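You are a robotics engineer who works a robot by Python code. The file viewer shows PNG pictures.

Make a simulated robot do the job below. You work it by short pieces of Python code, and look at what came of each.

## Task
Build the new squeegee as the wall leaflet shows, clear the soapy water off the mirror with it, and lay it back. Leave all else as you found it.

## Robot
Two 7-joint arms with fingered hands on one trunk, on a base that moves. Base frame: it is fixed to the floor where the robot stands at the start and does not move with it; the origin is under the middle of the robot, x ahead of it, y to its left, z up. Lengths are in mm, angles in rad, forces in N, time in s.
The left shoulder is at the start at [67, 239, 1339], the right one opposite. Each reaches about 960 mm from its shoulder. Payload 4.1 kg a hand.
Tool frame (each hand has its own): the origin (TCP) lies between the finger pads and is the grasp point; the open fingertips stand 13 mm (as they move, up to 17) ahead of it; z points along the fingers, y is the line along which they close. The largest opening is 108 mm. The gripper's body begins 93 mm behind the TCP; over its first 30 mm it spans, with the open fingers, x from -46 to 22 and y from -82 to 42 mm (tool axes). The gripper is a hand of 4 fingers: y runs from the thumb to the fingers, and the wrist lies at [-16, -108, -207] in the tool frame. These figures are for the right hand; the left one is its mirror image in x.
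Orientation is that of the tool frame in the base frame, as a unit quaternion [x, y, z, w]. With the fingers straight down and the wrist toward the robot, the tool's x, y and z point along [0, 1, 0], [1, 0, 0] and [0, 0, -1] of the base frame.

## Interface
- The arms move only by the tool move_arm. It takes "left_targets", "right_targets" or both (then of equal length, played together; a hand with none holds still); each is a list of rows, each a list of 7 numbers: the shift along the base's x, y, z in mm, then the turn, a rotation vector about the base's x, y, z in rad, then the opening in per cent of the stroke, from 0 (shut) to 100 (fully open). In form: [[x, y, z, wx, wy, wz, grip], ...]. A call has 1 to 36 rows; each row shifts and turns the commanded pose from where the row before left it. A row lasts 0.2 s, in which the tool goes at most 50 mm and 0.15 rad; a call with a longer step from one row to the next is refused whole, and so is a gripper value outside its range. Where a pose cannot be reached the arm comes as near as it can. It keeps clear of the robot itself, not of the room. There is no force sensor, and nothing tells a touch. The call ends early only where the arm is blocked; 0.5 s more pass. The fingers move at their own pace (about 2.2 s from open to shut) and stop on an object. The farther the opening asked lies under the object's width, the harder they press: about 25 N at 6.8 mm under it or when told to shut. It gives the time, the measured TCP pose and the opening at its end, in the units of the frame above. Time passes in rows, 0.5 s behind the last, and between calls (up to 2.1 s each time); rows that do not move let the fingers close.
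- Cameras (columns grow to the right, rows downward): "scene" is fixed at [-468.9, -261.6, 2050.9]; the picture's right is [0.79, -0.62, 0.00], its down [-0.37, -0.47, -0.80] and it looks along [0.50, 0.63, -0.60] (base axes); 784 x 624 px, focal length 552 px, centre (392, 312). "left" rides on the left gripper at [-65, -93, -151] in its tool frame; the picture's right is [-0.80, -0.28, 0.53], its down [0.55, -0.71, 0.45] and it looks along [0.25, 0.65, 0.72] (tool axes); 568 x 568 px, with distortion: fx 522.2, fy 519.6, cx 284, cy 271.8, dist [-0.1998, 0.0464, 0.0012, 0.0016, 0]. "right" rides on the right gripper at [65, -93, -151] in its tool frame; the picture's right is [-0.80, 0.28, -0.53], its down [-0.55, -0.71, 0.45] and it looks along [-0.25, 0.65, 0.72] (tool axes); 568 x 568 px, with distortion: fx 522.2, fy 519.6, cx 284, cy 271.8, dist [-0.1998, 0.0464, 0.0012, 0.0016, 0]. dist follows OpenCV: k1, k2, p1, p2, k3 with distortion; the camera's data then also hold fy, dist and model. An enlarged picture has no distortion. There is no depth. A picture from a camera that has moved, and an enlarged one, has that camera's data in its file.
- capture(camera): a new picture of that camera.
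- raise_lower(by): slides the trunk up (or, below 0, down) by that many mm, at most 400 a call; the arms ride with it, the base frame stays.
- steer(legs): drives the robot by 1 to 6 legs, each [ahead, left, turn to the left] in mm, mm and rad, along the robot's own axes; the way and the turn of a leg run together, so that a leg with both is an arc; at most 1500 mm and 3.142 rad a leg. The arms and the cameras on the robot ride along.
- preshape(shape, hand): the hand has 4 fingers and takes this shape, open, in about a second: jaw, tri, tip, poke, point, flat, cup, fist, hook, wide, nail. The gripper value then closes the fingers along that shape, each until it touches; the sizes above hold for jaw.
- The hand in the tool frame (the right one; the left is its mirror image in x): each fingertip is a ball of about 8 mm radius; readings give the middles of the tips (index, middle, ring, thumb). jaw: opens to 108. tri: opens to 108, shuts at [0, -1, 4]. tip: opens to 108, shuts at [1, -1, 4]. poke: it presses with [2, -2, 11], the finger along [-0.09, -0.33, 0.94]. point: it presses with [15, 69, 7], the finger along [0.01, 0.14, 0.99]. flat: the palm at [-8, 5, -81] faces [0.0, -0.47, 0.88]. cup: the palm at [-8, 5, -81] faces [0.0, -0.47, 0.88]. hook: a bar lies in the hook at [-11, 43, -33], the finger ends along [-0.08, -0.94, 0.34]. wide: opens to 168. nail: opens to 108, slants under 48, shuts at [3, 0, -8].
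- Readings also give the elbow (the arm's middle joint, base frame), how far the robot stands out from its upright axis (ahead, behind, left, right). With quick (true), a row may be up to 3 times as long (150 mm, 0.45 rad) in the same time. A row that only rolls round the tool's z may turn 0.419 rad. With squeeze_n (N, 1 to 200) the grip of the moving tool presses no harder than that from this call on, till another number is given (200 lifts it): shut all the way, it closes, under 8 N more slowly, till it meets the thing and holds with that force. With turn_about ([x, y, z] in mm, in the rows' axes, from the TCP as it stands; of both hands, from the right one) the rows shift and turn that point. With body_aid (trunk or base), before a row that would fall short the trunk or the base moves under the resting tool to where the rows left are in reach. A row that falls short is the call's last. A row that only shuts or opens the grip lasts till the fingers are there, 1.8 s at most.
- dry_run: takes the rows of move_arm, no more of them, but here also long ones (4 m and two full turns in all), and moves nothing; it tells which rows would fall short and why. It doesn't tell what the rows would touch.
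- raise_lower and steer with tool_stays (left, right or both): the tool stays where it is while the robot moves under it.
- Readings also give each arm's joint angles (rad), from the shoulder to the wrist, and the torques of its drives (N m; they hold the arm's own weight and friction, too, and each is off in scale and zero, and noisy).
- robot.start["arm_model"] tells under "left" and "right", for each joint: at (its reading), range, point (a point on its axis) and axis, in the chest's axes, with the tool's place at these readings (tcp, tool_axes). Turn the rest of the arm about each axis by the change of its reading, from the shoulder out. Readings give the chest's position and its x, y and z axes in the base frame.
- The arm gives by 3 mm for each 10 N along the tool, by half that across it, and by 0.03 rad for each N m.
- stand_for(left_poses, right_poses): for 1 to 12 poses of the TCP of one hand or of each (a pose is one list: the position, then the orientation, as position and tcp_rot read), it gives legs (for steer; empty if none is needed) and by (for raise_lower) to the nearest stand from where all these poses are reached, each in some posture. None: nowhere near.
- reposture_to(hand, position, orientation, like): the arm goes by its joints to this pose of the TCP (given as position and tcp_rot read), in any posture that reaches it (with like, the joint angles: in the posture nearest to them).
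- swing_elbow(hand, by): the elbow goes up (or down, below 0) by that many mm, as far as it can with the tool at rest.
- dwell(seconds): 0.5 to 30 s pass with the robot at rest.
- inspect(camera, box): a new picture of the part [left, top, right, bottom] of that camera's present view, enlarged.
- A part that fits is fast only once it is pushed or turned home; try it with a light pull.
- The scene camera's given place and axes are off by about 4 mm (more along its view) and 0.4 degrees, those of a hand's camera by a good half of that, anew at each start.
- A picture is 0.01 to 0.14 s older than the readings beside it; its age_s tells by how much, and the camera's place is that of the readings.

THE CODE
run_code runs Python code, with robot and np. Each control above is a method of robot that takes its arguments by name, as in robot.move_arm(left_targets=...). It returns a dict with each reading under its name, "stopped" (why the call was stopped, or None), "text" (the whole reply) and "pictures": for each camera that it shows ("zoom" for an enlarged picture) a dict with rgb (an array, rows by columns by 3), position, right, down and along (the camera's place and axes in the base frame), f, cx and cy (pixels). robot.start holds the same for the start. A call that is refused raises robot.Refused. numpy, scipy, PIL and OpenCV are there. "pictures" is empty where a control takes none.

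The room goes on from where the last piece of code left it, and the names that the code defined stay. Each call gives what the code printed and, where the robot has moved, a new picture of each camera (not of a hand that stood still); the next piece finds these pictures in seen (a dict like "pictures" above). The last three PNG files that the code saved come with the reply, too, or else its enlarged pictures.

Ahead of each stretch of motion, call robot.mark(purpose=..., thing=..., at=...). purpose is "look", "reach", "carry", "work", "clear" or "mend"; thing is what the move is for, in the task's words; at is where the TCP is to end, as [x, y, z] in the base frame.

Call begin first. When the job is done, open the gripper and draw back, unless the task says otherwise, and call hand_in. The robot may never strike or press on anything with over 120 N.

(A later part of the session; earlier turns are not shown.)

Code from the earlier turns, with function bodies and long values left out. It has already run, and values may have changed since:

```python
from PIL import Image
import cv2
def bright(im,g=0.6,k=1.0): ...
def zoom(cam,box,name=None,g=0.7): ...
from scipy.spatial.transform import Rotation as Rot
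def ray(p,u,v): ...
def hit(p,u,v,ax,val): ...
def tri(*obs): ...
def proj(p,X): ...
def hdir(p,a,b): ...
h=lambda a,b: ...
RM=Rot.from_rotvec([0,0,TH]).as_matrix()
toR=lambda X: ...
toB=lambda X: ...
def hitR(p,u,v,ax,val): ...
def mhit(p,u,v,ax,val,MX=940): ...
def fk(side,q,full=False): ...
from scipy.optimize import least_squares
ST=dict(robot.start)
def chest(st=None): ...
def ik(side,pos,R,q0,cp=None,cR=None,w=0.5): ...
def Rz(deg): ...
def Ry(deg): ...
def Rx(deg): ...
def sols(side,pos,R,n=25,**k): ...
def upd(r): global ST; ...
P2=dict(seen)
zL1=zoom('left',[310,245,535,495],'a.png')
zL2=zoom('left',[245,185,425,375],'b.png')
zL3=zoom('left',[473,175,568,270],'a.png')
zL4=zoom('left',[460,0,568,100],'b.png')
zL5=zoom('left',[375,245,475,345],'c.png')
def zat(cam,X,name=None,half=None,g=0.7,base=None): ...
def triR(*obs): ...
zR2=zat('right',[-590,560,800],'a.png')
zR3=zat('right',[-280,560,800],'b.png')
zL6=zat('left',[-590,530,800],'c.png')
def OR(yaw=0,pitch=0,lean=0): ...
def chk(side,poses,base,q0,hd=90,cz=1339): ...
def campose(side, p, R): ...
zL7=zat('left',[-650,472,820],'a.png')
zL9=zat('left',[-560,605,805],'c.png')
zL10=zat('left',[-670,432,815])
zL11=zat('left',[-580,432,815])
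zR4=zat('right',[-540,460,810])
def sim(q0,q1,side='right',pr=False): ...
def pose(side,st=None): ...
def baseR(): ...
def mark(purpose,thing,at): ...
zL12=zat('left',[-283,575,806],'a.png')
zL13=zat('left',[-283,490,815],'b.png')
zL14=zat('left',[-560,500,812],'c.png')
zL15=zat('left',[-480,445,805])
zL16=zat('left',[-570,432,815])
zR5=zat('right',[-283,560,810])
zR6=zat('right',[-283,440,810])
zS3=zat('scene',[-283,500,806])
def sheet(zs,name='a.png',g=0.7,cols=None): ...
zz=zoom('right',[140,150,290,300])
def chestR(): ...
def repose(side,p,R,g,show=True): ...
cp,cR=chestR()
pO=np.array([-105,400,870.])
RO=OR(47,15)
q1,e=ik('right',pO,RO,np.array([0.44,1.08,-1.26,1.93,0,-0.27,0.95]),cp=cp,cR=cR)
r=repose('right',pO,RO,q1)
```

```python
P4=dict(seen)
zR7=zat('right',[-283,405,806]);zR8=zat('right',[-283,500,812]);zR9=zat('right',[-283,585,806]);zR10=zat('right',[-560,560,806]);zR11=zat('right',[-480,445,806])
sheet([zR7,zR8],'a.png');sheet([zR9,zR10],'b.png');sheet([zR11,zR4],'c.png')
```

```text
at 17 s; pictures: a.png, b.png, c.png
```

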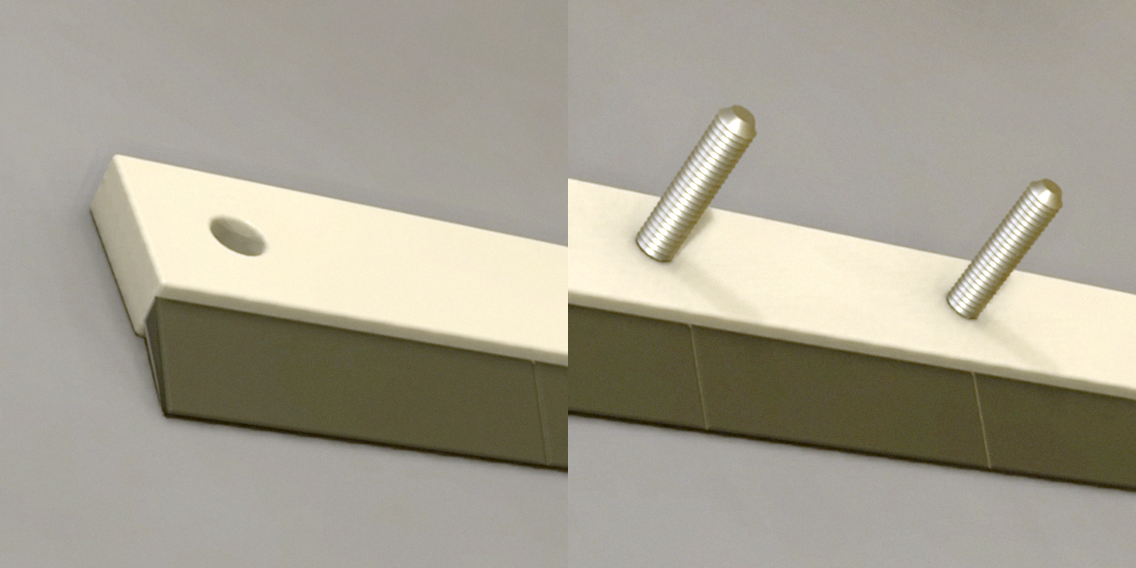

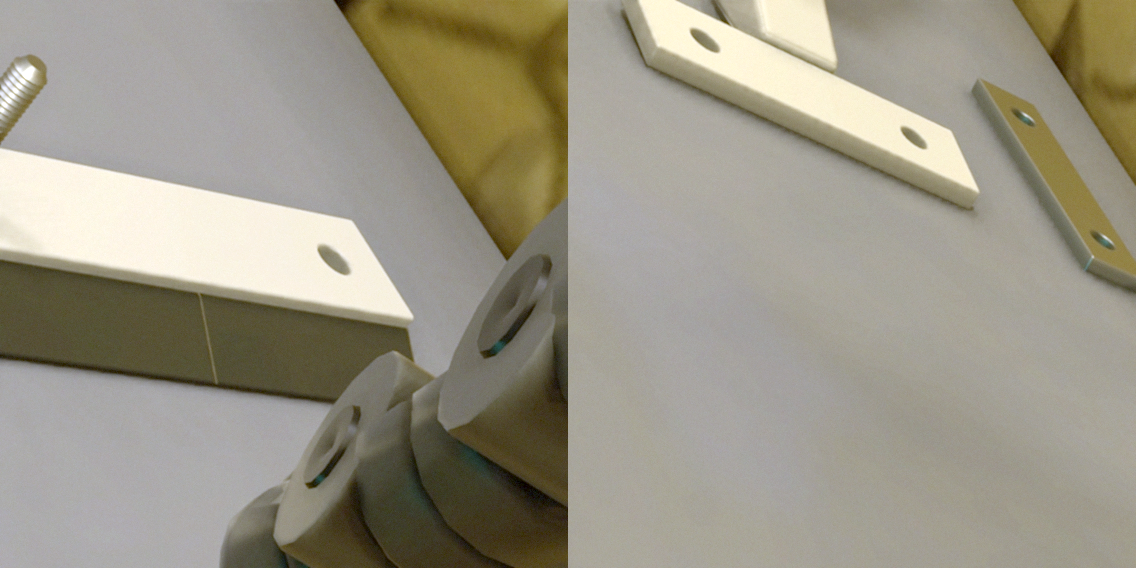

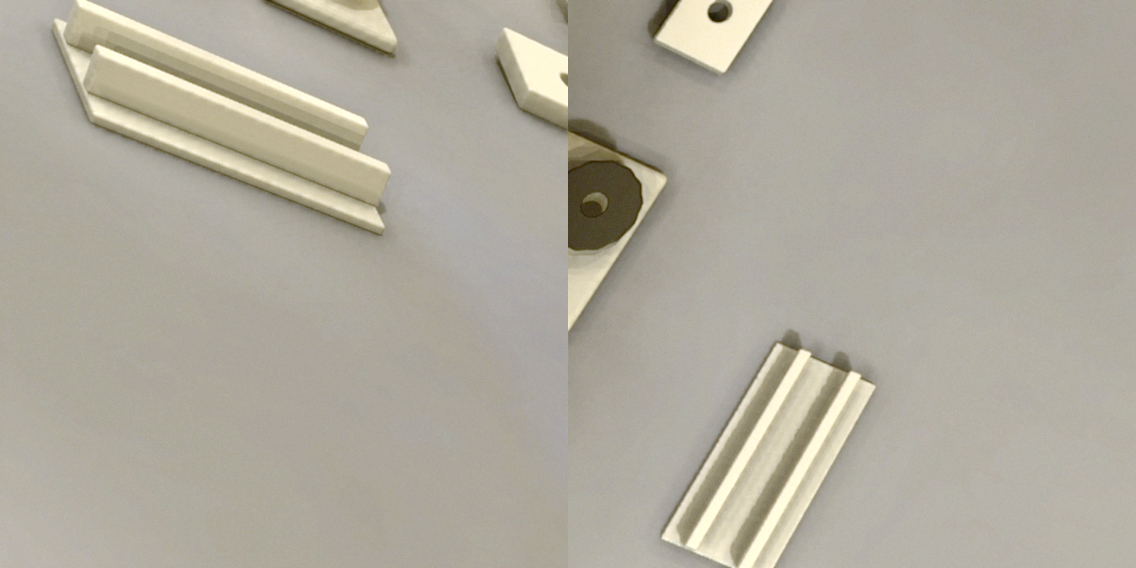

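```python
OBS=[]
def add(name,*obs):
    for z,u,v in obs: OBS.append((name,z,float(u),float(v)))
add('hole1',(zL4,129,134),(zR3,328,114),(zL12,137,279),(zR5,345,115),(zR9,334,259),(zS3,258,233))
add('hole2',(zR6,179,526),(zR7,237,236),(zS3,562,594))
add('stud1',(zL4,452,52),(zR3,255,376),(zL12,494,284),(zL13,29,215),(zR5,223,373),(zR6,449,36),(zR8,480,186),(zR9,35,62),(zS3,358,335))
add('stud2',(zL13,322,280),(zR6,358,213),(zR8,172,113),(zS3,432,422))
add('rFB',(zL4,64,166),(zR3,313,64),(zL12,56,315),(zR5,332,63),(zR9,353,221),(zS3,222,235))
add('rFF',(zL4,111,100),(zR3,371,93),(zL12,121,223),(zR5,395,96),(zR9,413,318),(zS3,266,199))
add('lipF',(zL4,149,86),(zR3,394,113),(zL12,177,194),(zR5,425,119),(zS3,295,187))
add('neckA',(zL2,314,144),(zR2,223,277),(zL9,419,338),(zR10,346,137))
add('neckB',(zL2,435,205),(zR2,111,444),(zL6,412,80),(zL5,69,53),(zL14,197,137),(zR10,137,40),(zR4,152,11))
add('plateA',(zL2,215,87),(zR2,336,128),(zL9,218,221),(zR10,534,240))
add('plateB',(zR2,176,44),(zR10,455,117))
add('nut1',(zL5,347,158),(zL14,419,369),(zR4,27,204),(zL6,533,450))
add('cNL',(zL3,469,434),(zL15,404,547),(zR4,96,538),(zR11,54,21))
add('cFL',(zL3,135,310),(zL15,90,314),(zR4,211,343))
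add('cFR',(zL3,245,154),(zL15,217,134),(zR4,307,384),(zR11,384,229))
add('cNR',(zL15,544,351),(zR11,92,119))
print(zL4['along'],P2['left']['along'],zL4['cx'],zL4['cy'],zL4['f'])
def pkey(z):
    return ('scene',) if z['cam']=='scene' else (z['cam'],)+tuple(np.round(z['position'],1))
CAL={c:np.zeros(6) for c in('left','right','scene')};PN={}
def corr(z,cal=None,pn=None):
    c=z['cam'];cal=CAL[c] if cal is None else cal
    if pn is None: pn=PN.get(pkey(z),np.zeros(6))
    Rt=np.eye(3) if c=='scene' else Rot.from_quat(z['st'][c+'_tcp_rot']).as_matrix()
    dR=Rot.from_rotvec(Rt@cal[3:]*1e-3).as_matrix();p=np.array(z['position'])+Rt@cal[:3]
    if c!='scene':
        t=np.array(z['st'][c+'_position']);d2=Rot.from_rotvec(pn[3:]*1e-3).as_matrix()
        p=t+d2@(p-t)+pn[:3];dR=d2@dR
    o={k:v for k,v in z.items() if k in('f','fy','cx','cy','dist')}
    o['position']=p
    for k in('right','down','along'): o[k]=dR@np.array(z[k])
    return o
PTS={}
def BA(sp=0.4,sr=1.2,spx=1.5,verbose=True):
    names=sorted({o[0] for o in OBS});keys=sorted({pkey(o[1]) for o in OBS if o[1]['cam']!='scene'})
    cams=['left','right','scene']
    X0=[PTS[n] if n in PTS else triR(*[(corr(z),u,v) for m,z,u,v in OBS if m==n])[0] for n in names]
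    x0=np.r_[np.concatenate([CAL[c] for c in cams]),np.concatenate([PN.get(k,np.zeros(6)) for k in keys]),np.concatenate(X0)]
    zs={};[zs.setdefault(id(o[1]),(o[1],[]))[1].append(o) for o in OBS]
    def un(x):
        return {c:x[6*i:6*i+6] for i,c in enumerate(cams)},{k:x[18+6*i:24+6*i] for i,k in enumerate(keys)},{n:x[18+6*len(keys)+3*i:][:3] for i,n in enumerate(names)}
    order=[o for z,os_ in zs.values() for o in os_]
    def f(x):
        cal,pn,X=un(x);res=[]
        for z,os_ in zs.values():
            c=corr(z,cal[z['cam']],pn.get(pkey(z),np.zeros(6)))
            uv=np.atleast_2d(proj(c,toB([X[o[0]] for o in os_])))
            res.append(((uv-[[o[2],o[3]] for o in os_])/spx).ravel())
        res+= [cal['left']/[1.6,1.6,1.6,3,3,3],cal['right']/[1.6,1.6,1.6,3,3,3],cal['scene']/[4,4,4,6,6,6]]
        res+=[pn[k]/([sp]*3+[sr]*3) for k in keys]
        return np.concatenate(res)
    s=least_squares(f,x0,loss='soft_l1',f_scale=2)
    cal,pn,X=un(s.x);CAL.update(cal);PN.update(pn);PTS.update(X)
    e=s.fun[:2*len(order)].reshape(-1,2)*spx
    if verbose:
        print('rms px',np.sqrt((e**2).mean()));[print('  big',o[0],o[1]['cam'],o[2:],ee) for o,ee in zip(order,e) if np.abs(ee).max()>3.5]
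        for c in cams: print(c,cal[c])
        for k in keys: print(k[0],np.array(k[1:]),pn[k])
        for n in names: print(n,X[n])
BA()
```

```text
[-0.04  0.69 -0.72] [-0.04  0.69 -0.72] -756.6 1295.2 2144.0
rms px 25.5115558779096
  big nut1 left (533.0, 450.0) [ 179.47 -250.44]
  big nut1 left (347.0, 158.0) [-3.49  4.89]
left [-1.01 -0.65 -0.5   1.17 -1.01 -1.6 ]
right [-1.06 -0.07  0.83  1.88 -2.13  2.15]
scene [-1.59  1.63 -0.15  2.72  4.27 -1.23]
left [-678.9  186.5 1141.9] [ 0.59  0.06 -0.12 -0.53 -0.98  0.54]
left [-531.9  217.1 1141.7] [-0.51 -0.12  0.15  0.34  0.93 -0.26]
right [-604.3  274.8 1570.8] [-0.14  0.13  0.06  0.74  0.61 -0.04]
right [-458.9  305.8 1570.3] [ 0.17 -0.18  0.08 -0.67 -0.97 -0.3 ]
right [-93.1 254.1 992.5] [-0.06  0.09 -0.18 -0.17 -0.19  0.07]
cFL [-497.13  463.1   799.71]
cFR [-469.48  463.17  799.86]
cNL [-496.99  415.2   799.75]
cNR [-469.32  415.15  799.3 ]
hole1 [-286.8   599.48  806.36]
hole2 [-287.17  400.85  806.25]
lipF [-264.87  610.33  799.18]
neckA [-556.49  575.98  804.02]
neckB [-556.42  527.71  804.06]
nut1 [-555.97  473.26  815.58]
plateA [-553.66  625.7   802.06]
plateB [-601.98  625.74  801.85]
rFB [-296.56  610.16  806.13]
rFF [-276.96  610.28  806.18]
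stud1 [-287.05  524.03  827.5 ]
stud2 [-287.13  476.01  827.54]
at 17 s; pictures: none, as the robot has not moved
```

```python
OBS[:]=[o for o in OBS if not(o[0]=='nut1' and o[1] is zL6)]
add('trayFR',(zL14,458,250),(zR4,98,177),(zR11,396,46))
add('trayNR',(zL1,491,131),(zL16,567,218))
BA()
def H(z,u,v,h): return hitR(corr(z),u,v,2,h)
def vert(z,uv0,h0,uv1):
    p=H(z,*uv0,h0);o,d=ray(corr(z),*uv1);o=toR(o);d=toR(d);t=((p-o)[:2]@d[:2])/(d[:2]@d[:2]);return p,o+t*d
print('block',vert(zL7,(528,163),801.3,(507,141)))
def circ(z,c,r,h=None,n=60):
    a=np.linspace(0,2*np.pi,n);return np.array(c)+r*np.stack([np.cos(a),np.sin(a),0*a],1)
def draw(z,curves,g=0.7,s=1,col=(255,0,0),img=None):
    im=bright(z['rgb'],g) if img is None else img
    if s!=1 and img is None: im=cv2.resize(im,None,fx=s,fy=s,interpolation=cv2.INTER_CUBIC)
    im=im.copy();c=corr(z)
    for cu in curves:
        uv=(np.atleast_2d(proj(c,toB(cu)))+0.5)*s-0.5
        if len(uv)==1: cv2.drawMarker(im,tuple(np.round(uv[0]).astype(int).tolist()),col,cv2.MARKER_CROSS,9,1)
        else: cv2.polylines(im,[np.round(uv*16).astype(np.int32)],False,col,1,cv2.LINE_AA,4)
    return im
for h in (818,820,822):print(h,H(zL7,347,172,h),H(zL7,141,462,h),np.linalg.norm(H(zL7,290,180,h)-H(zL7,412,180,h)))
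print('nut2',H(zL5,180,391,815.6),H(zL6,533,450,815.6), 'nut dia',np.linalg.norm(H(zL14,347,372,815.6)-H(zL14,497,372,815.6)),'hole',np.linalg.norm(H(zL14,397,369,815.6)-H(zL14,441,369,815.6)))
print('rail hole dia',np.linalg.norm(H(zR7,209,226,806.3)-H(zR7,266,246,806.3)),'neck hole',np.linalg.norm(H(zL14,177,137,804)-H(zL14,217,137,804)))
sheet([draw(zL7,[circ(zL7,H(zL7,350,177,820),8),circ(zL7,H(zL7,350,177,820)-[0,0,10],8)],s=2)],'a.png')
```

```text
rms px 0.585052796458817
left [-0.9  -0.58 -0.54  1.31 -1.36 -1.3 ]
right [-1.18 -0.17  0.88  1.82 -2.19  1.99]
scene [-1.57  1.69 -0.18  2.68  4.12 -1.17]
left [-678.9  186.5 1141.9] [ 0.54  0.06 -0.09 -0.6  -1.04  0.52]
left [-531.9  217.1 1141.7] [-0.47 -0.11  0.13  0.36  0.93 -0.28]
right [-604.3  274.8 1570.8] [-0.14  0.11  0.07  0.75  0.61 -0.01]
right [-458.9  305.8 1570.3] [ 0.17 -0.18  0.07 -0.65 -0.97 -0.31]
right [-93.1 254.1 992.5] [-0.06  0.09 -0.18 -0.17 -0.2   0.09]
cFL [-497.03  463.12  799.66]
cFR [-469.37  463.18  799.8 ]
cNL [-496.89  415.22  799.68]
cNR [-469.22  415.18  799.23]
hole1 [-286.66  599.45  806.35]
hole2 [-287.    400.85  806.22]
lipF [-264.72  610.3   799.16]
neckA [-556.4   575.97  803.97]
neckB [-556.32  527.72  804.  ]
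nut1 [-555.5   472.46  817.05]
plateA [-553.57  625.68  802.01]
plateB [-601.85  625.68  801.81]
rFB [-296.41  610.12  806.12]
rFF [-276.82  610.24  806.18]
stud1 [-286.91  524.02  827.48]
stud2 [-286.99  476.01  827.51]
trayFR [-544.09  486.96  800.72]
trayNR [-543.69  411.65  799.73]
block (array([-619.14,  462.36,  801.3 ]), array([-618.87,  462.32,  808.94]))
818 [-633.54  472.43  818.  ] [-676.63  472.17  818.  ] 16.055484584711042
820 [-633.59  471.27  820.  ] [-676.42  471.01  820.  ] 15.956511940639809
822 [-633.65  470.11  822.  ] [-676.21  469.85  822.  ] 15.857539296568515
nut2 [-593.16  473.2   815.6 ] [-593.39  473.19  815.6 ] nut dia 20.753622500178196 hole 6.09700839154755
rail hole dia 6.099942775121302 neck hole 6.581844260203261
at 17 s; pictures: a.png
```

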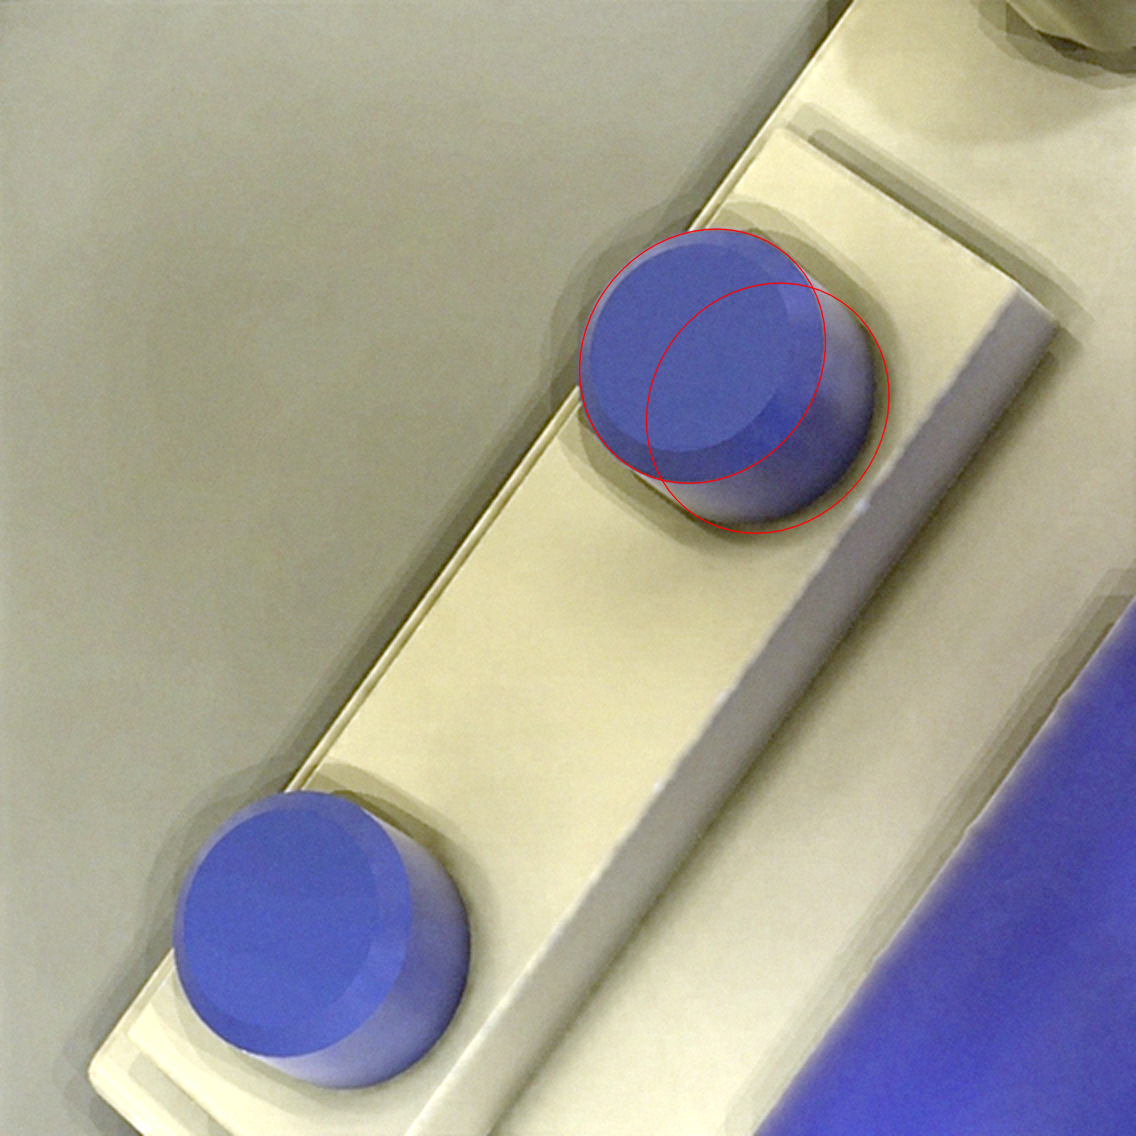

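```python
CMD={s:list(pose(s)) for s in('left','right')};GR={'left':100.,'right':100.}
def sync(s): CMD[s]=list(pose(s))
def rows_for(side,wps):
    """wps: list of (pos,R,grip,n) in the room frame; None keeps the value; n rows for that stretch (None: as few as allowed at a calm pace)"""
    p,R=CMD[side];p=np.array(p,float);g=GR[side];rows=[]
    for wp in wps:
        p1,R1,g1,n=(list(wp)+[None]*4)[:4]
        p1=p if p1 is None else np.array(p1,float);R1=R if R1 is None else R1;g1=g if g1 is None else g1
        w=Rot.from_matrix(R1@R.T).as_rotvec()
        nmin=max(1,int(np.ceil(max(np.linalg.norm(p1-p)/45,np.linalg.norm(w)/0.14))))
        n=nmin if n is None else max(n,nmin)
        for i in range(n): rows.append([*map(float,toB((p1-p)/n)),*map(float,toB(w/n)),float(g1)])
        p,R,g=p1,R1,g1
    return rows,p,R,g
def go(left=None,right=None,dry=False,quiet=False,**kw):
    a={};end={}
    for s,w in(('left',left),('right',right)):
        if w: rows,*e=rows_for(s,w);a[s+'_targets']=rows;end[s]=e
    n=max(len(v) for v in a.values())
    for v in a.values(): v+= [[0,0,0,0,0,0,v[-1][6]]]*(n-len(v))
    if dry:
        r=robot.dry_run(**a);print(n,'rows;',r['text']);return r
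    r=upd(robot.move_arm(**a,**kw))
    for s,(p,R,g) in end.items():
        CMD[s]=[p,R];GR[s]=g
        if not quiet: rep(s)
    extra=[l for l in r['text'].split('\n') if l.split(':')[0] not in robot.start]
    if extra: print(extra)
    return r
def tips(s,st=None):
    st=st or ST;p,R=pose(s,st);return p+np.array(st[s+'_fingertips'])@R.T
def rep(s):
    p,R=pose(s);print(s,'t',ST['clock'],'tcp',p,'err',p-CMD[s][0],'rot err mrad',Rot.from_matrix(R@CMD[s][1].T).as_rotvec()*1e3,'gap',ST[s+'_finger_gap'],'\n   q',np.array(ST[s+'_joint angles']),'tau',np.array(ST[s+'_joint torques']),'elbow',toR(ST[s+'_elbow']).round())
def pct(mm): return mm/108*100
pH=np.array([-633.5,470.5,852.]);RP=OR(0,5)
go(left=[(pH,RP,pct(36),7)],dry=True)
mark('reach','first blue plug',pH)
r=upd(robot.preshape(shape='tri',hand='left'));print(ST['left_fingertips'],ST['left_finger_gap'])
r=go(left=[(pH+[8,-4,20],RP,pct(36),6),(pH,RP,pct(36),2)]);print(ST['left_fingertips'])
```

```text
7 rows; every row is in reach
left fingertips at the last pose, as now bent (base frame): [[-697.0, 433.0, 852.0], [-716.0, 431.0, 852.0], [-734.0, 428.0, 856.0], [-695.0, 310.0, 844.0]]
[[-10.2, 60.9, 3.6], [9.7, 61.8, 4.2], [26.1, -7.8, -54.7], [8.1, -60.9, 2.1]] 105.5
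left t 20.2 tcp [-633.56  471.53  851.1 ] err [-0.06  1.03 -0.9 ] rot err mrad [-2.99 -0.15 -2.04] gap 37.3 
   q [ 0.01  0.53 -0.29  1.9   0.19 -1.06  0.49] tau [ 9.29  8.37  6.76  7.75 -1.7   1.22  0.11] elbow [-717.   13. 1006.]
["left joints allow a turn about the tool's z of: [4.887, -3.491]"]
[[-9.3, 25.6, 3.9], [10.1, 24.0, 3.8], [26.7, -8.4, -60.2], [2.7, -25.6, 3.0]]
at 20 s; pictures: scene, left
```

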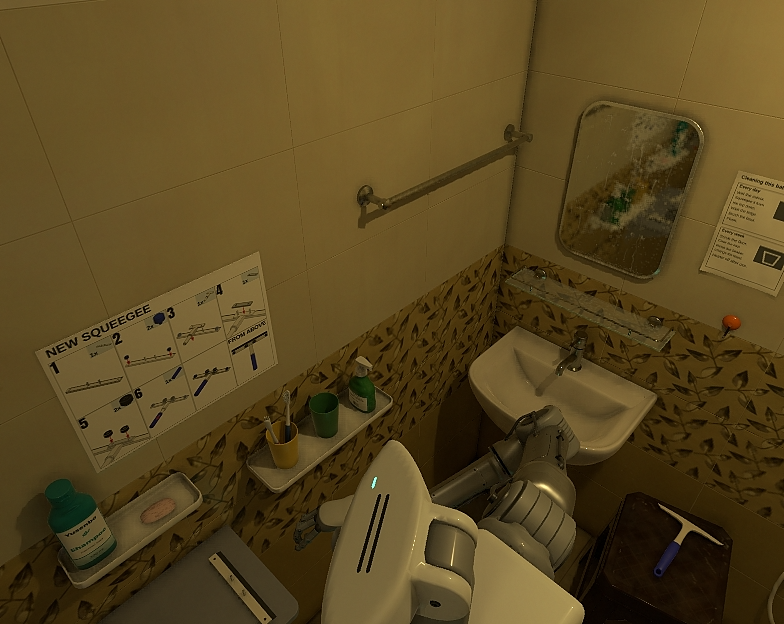

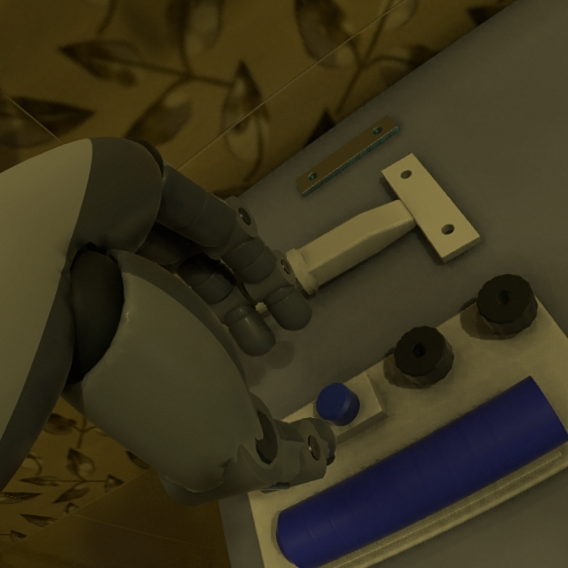

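```python
def sph(z,c,r):
    o=toR(corr(z)['position']);d=c-o;L=np.linalg.norm(d);d/=L;a=np.cross(d,[0,0,1.]);a/=np.linalg.norm(a);b=np.cross(d,a);t=np.linspace(0,2*np.pi,60)[:,None]
    return c-d*r*r/L+r*np.sqrt(1-(r/L)**2)*(np.cos(t)*a+np.sin(t)*b)
zA=zat('left',[-633.5,472.4,818]);zB=zat('left',[-593,472,817]);zC=zat('left',[-555,472,817]);zD=zat('left',[-556,552,804]);zE=zat('left',[-578,625,802],half=55)
zF=zat('left',pose('left')[0],half=95)
sheet([zA,draw(zF,[sph(zF,t,8) for t in tips('left')[[0,1,3]]])],'a.png');sheet([zB,zC],'b.png');sheet([zD,zE],'c.png')
```

```text
at 20 s; pictures: a.png, b.png, c.png
```

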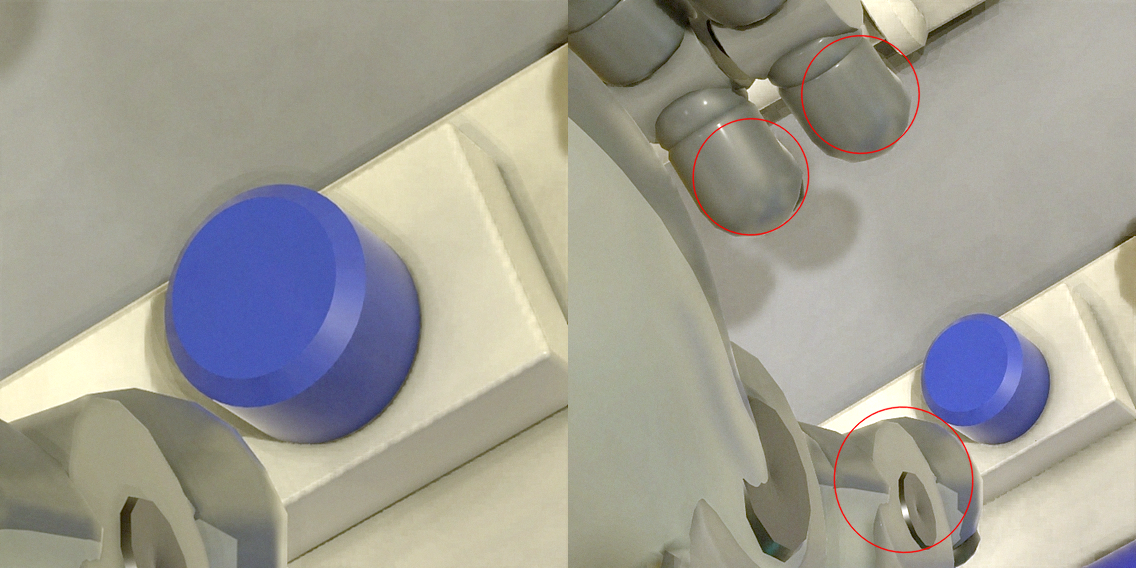

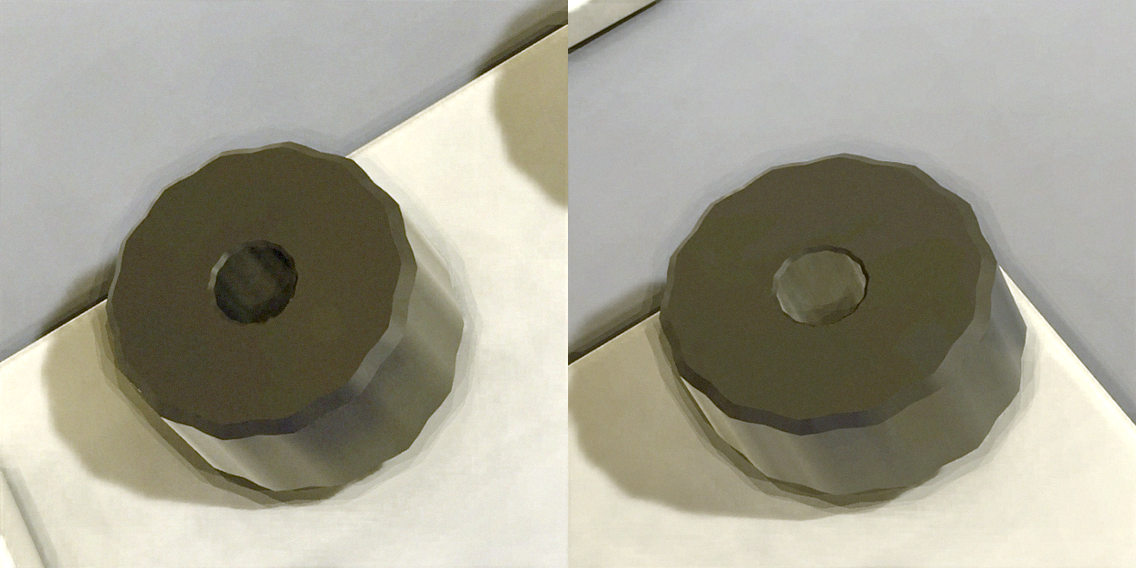

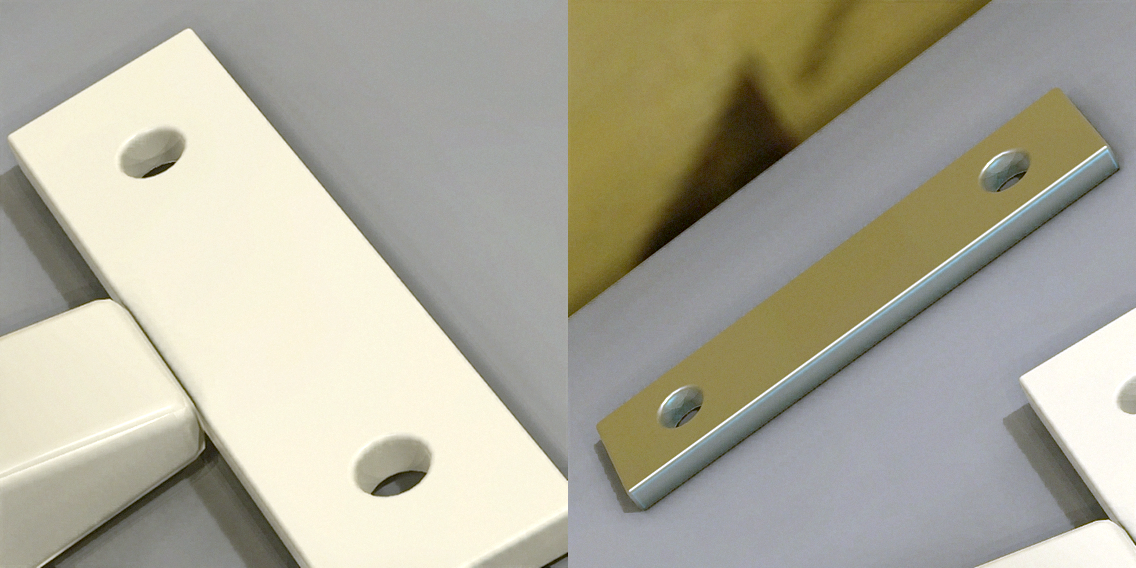

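```python
add('plug1',(zA,254,288),(zL7,346,173.5));add('nut2',(zB,253,282),(zL5,180,391),(zL6,533,450));add('nut1',(zC,252,285))
add('neckA',(zD,152,152));add('neckB',(zD,393,465));add('plateA',(zE,437,171));add('plateB',(zE,113,407))
BA()
p1=PTS['plug1'];print('plug2',H(zL7,141,458,p1[2]))
print('block',vert(zA,(548,357),808.5,(568,380)))
print('wall',H(zE,0,317,798.3),H(zE,425,0,798.3))
print('plate corners',[H(zE,u-568,v,801.9) for u,v in((597,424),(1057,86),(1107,148),(630,490))])
sheet([draw(zA,[circ(zA,p1,6.5),circ(zA,p1-[0,0,1.5],8),circ(zA,p1-[0,0,10],8)],s=2)],'a.png')
```

```text
rms px 0.5635107622603474
left [-1.1  -0.28 -0.51  1.42 -1.95 -1.26]
right [-1.57 -0.29  0.91  1.76 -2.28  1.62]
scene [-1.45  1.85 -0.25  2.63  3.72 -0.87]
left [-678.9  186.5 1141.9] [ 0.58 -0.02 -0.1  -0.67 -1.    0.78]
left [-617.7  275.7  994.1] [-0.06  0.14  0.02 -0.01 -0.03 -0.44]
left [-531.9  217.1 1141.7] [-0.49 -0.17  0.13  0.4   0.9  -0.08]
right [-604.3  274.8 1570.8] [-0.12  0.12  0.04  0.74  0.57 -0.03]
right [-458.9  305.8 1570.3] [ 0.17 -0.16  0.06 -0.6  -0.99 -0.3 ]
right [-93.1 254.1 992.5] [-0.03  0.07 -0.15 -0.22 -0.19  0.19]
cFL [-496.58  463.06  799.7 ]
cFR [-468.92  463.14  799.84]
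cNL [-496.42  415.18  799.72]
cNR [-468.76  415.16  799.26]
hole1 [-286.3   599.41  806.44]
hole2 [-286.55  400.88  806.29]
lipF [-264.34  610.28  799.22]
neckA [-555.98  575.86  804.04]
neckB [-555.87  527.62  804.04]
nut1 [-555.    472.38  817.04]
nut2 [-593.15  471.86  817.83]
plateA [-553.22  625.53  801.98]
plateB [-601.51  625.59  801.87]
plug1 [-633.36  470.76  820.65]
rFB [-296.05  610.08  806.21]
rFF [-276.47  610.2   806.27]
stud1 [-286.52  524.01  827.55]
stud2 [-286.58  476.02  827.57]
trayFR [-543.62  486.87  800.75]
trayNR [-543.21  411.61  799.75]
plug2 [-675.5   470.84  820.65]
block (array([-619.2 ,  461.81,  808.5 ]), array([-619.58,  461.61,  804.62]))
wall [-610.33  662.62  798.3 ] [-540.96  662.37  798.3 ]
plate corners [array([-612.23,  633.26,  801.9 ]), array([-542.35,  633.36,  801.9 ]), array([-542.6 ,  617.36,  801.9 ]), array([-612.  ,  617.79,  801.9 ])]
at 20 s; pictures: a.png
```

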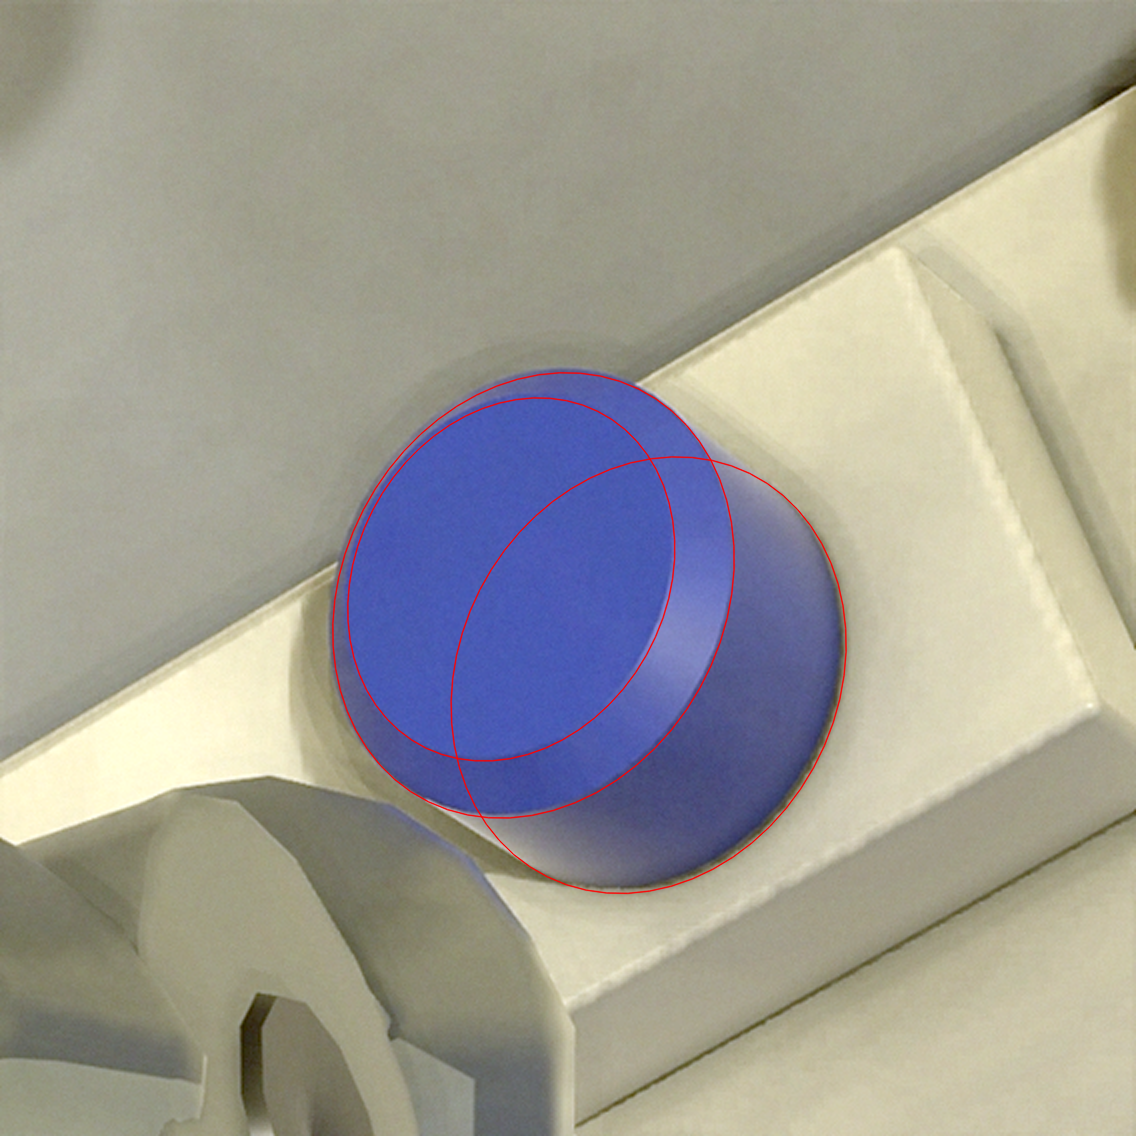

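```python
zG=zoom('left',[260,300,568,568]);zG['cam']='left';zG['st']=dict(ST)
zG1=zat('left',[-575,432,813]);zG2=zat('left',[-680,432,813])
def cyl(z,a,b,r,ends=True):
    a=np.array(a,float);b=np.array(b,float);u=(b-a)/np.linalg.norm(b-a);o=toR(corr(z)['position']);d=a-o;d-=u*(d@u);L=np.linalg.norm(d);d/=L;n=np.cross(u,d)
    off=-d*r*r/L;k=r*np.sqrt(1-(r/L)**2);t=np.linspace(0,2*np.pi,60)[:,None]
    out=[np.array([a+off+s*k*n,b+off+s*k*n]) for s in(1,-1)]
    if ends: out+=[c+r*(np.cos(t)*n+np.sin(t)*d) for c in(a,b)]
    return out
print('open end',H(zL16,329,248,813),H(zL16,247,176,813),H(zL16,410,320,813))
a,b=[-573,432,813],[-690,432,813]
sheet([draw(z,cyl(z,a,b,12)) for z in (zG,zL16)],'a.png');sheet([draw(z,cyl(z,a,b,12)) for z in (zG1,zG2)],'b.png');sheet([draw(z,cyl(z,a,b,12)) for z in (zL11,zL10)],'c.png')
```

```text
open end [-563.48  427.9   813.  ] [-564.34  441.62  813.  ] [-562.75  415.02  813.  ]
at 20 s; pictures: a.png, b.png, c.png
```

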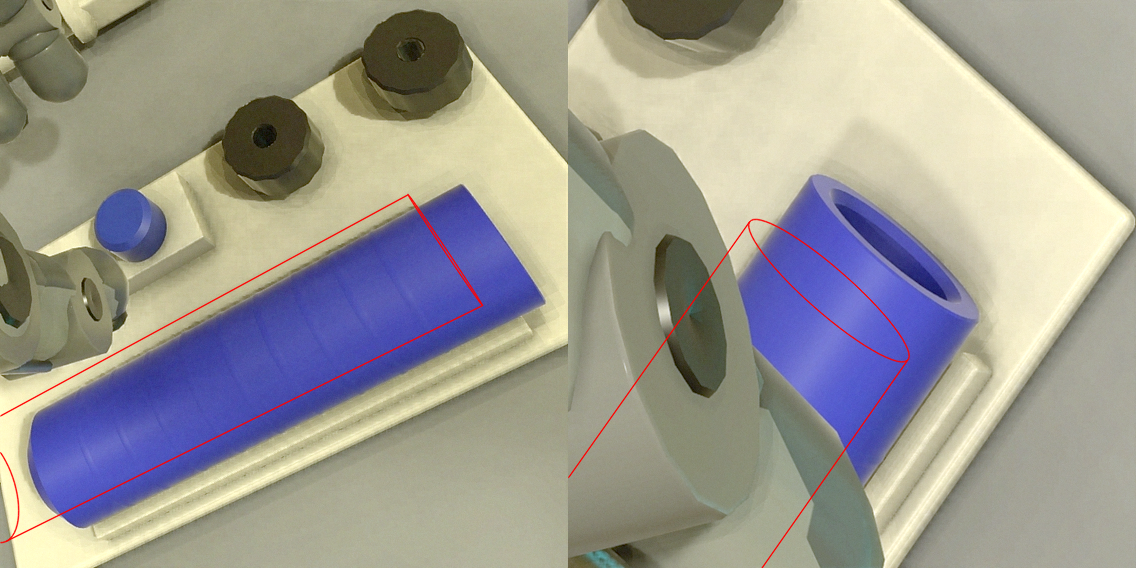

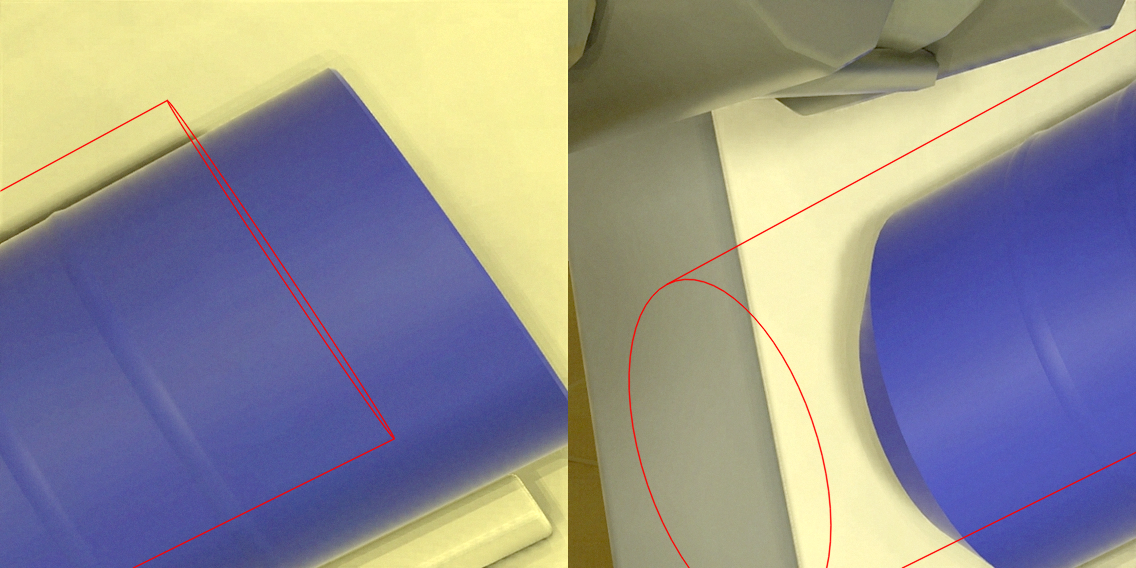

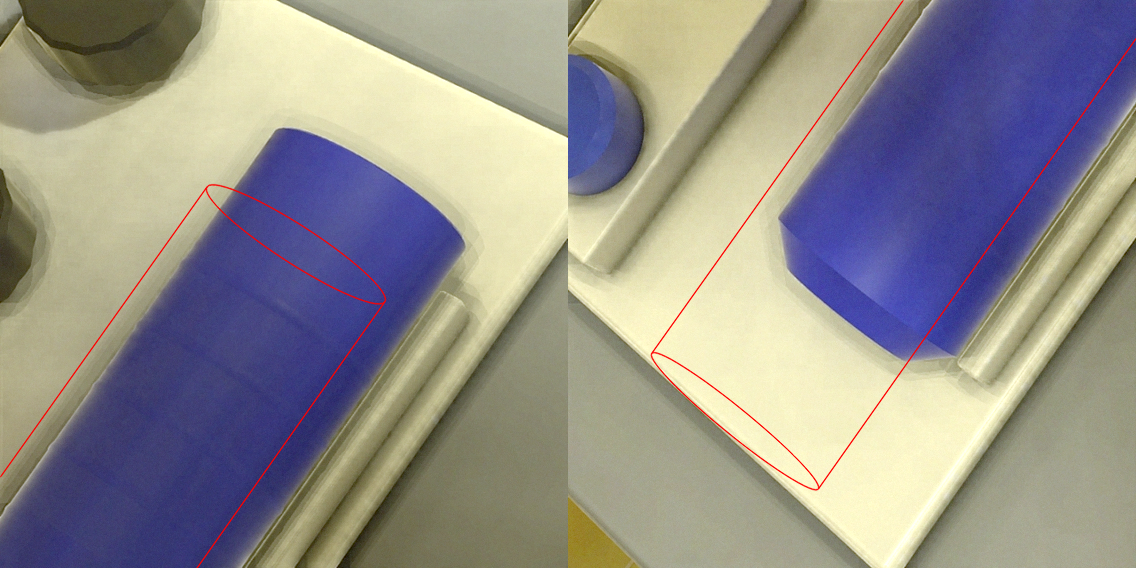

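```python
pl1=H(zA,254,288,819.3);pl2=H(zL7,141,458,819.3)+(pl1-H(zL7,346,173.5,819.3));print(pl1,pl2)
def err(s): return pose(s)[0]-CMD[s][0]
tg=np.array([pl1[0]+0.5,pl1[1]-1.8,820.0]);e=err('left')
mark('reach','first blue plug',tg)
r=go(left=[(tg-e+[0,0,14],RP,pct(22),2),(tg-e,RP,pct(22),3)]);print(tg,tips('left'),ST['left_fingertips'])
zF=zat('left',pose('left')[0],half=70);sheet([draw(zF,[sph(zF,t,8) for t in tips('left')[[0,1,3]]]+[circ(zF,pl1,6.5)])])
```

```text
[-633.88  471.55  819.3 ] [-676.2  471.6  819.3]
left t 21.7 tcp [-633.47  466.76  819.3 ] err [-0.15 -1.97 -1.6 ] rot err mrad [-2.99 -0.15 -2.04] gap 20.7 
   q [ 0.    0.5  -0.3   1.82  0.16 -0.98  0.48] tau [ 9.06  7.78  5.81  8.44 -1.88  1.28  0.09] elbow [-708.    3. 1002.]
["left joints allow a turn about the tool's z of: [4.887, -3.491]"]
[-633.38  469.75  820.  ] [[-624.83  484.27  817.37]
 [-643.43  483.98  816.44]
 [-660.2   453.21  879.36]
 [-632.5   450.64  815.23]] [[-8.6, 17.3, 3.4], [10.0, 16.9, 4.3], [26.7, -8.5, -61.0], [-1.0, -16.4, 2.7]]
at 22 s; pictures: scene, left, a.png
```

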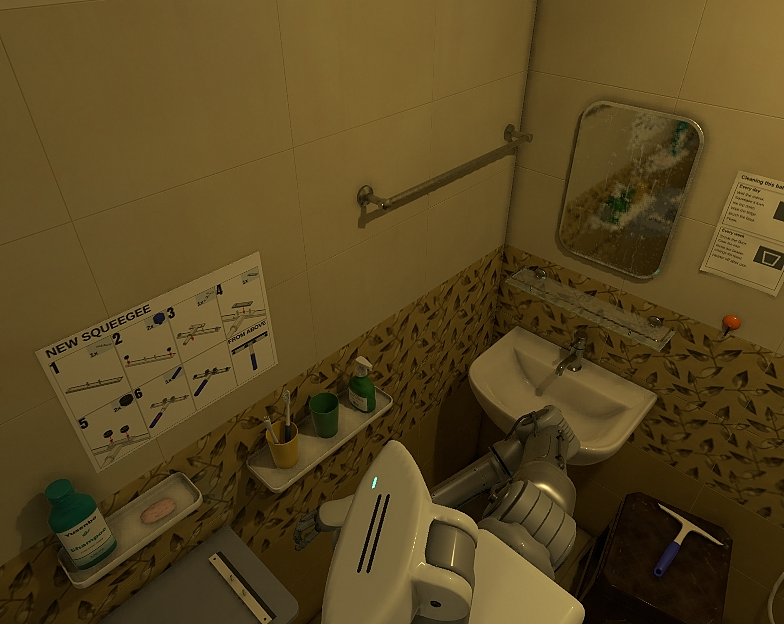

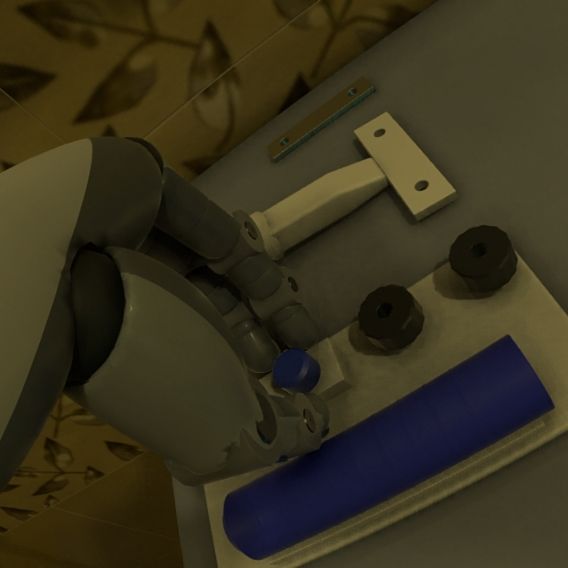

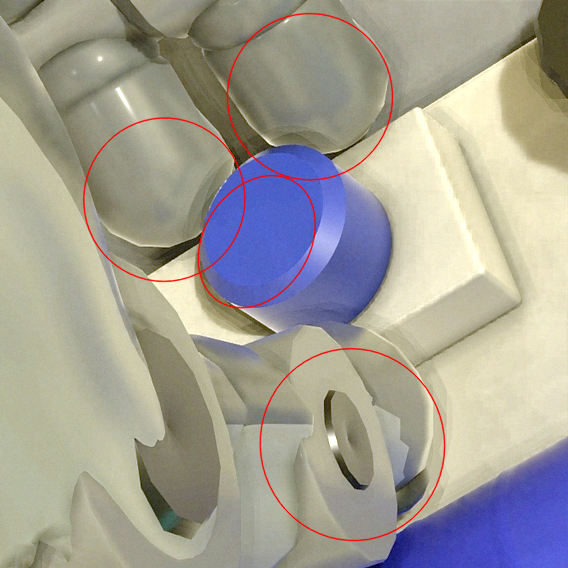

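```python
c=robot.capture(camera='left');print(c.keys(),c['text'])
p=c['pictures']['left'];pp=campose('left',*pose('left'));print(p['position'],pp['position'],p['along'],pp['along'],p['age_s'])
zB2=zat('left',PTS['nut2']);zD2=zat('left',[-556,552,804],half=55);zC2=zat('left',PTS['nut1']);zA2=zat('left',pl1)
sheet([draw(zB2,[[PTS['nut2']]]),draw(zD2,[[PTS['neckA']],[PTS['neckB']]])],'a.png');sheet([draw(zC2,[[PTS['nut1']]]),draw(zA2,[circ(zA2,pl1,6.5)])],'b.png')
```

```text
dict_keys(['stopped', 'text', 'taken', 'pictures']) taken
[-616.4  274.5  963.5] [-614.69  272.63  961.12] [-0.35  0.66 -0.66] [-0.35  0.67 -0.66] 0.019
at 22 s; pictures: a.png, b.png
```

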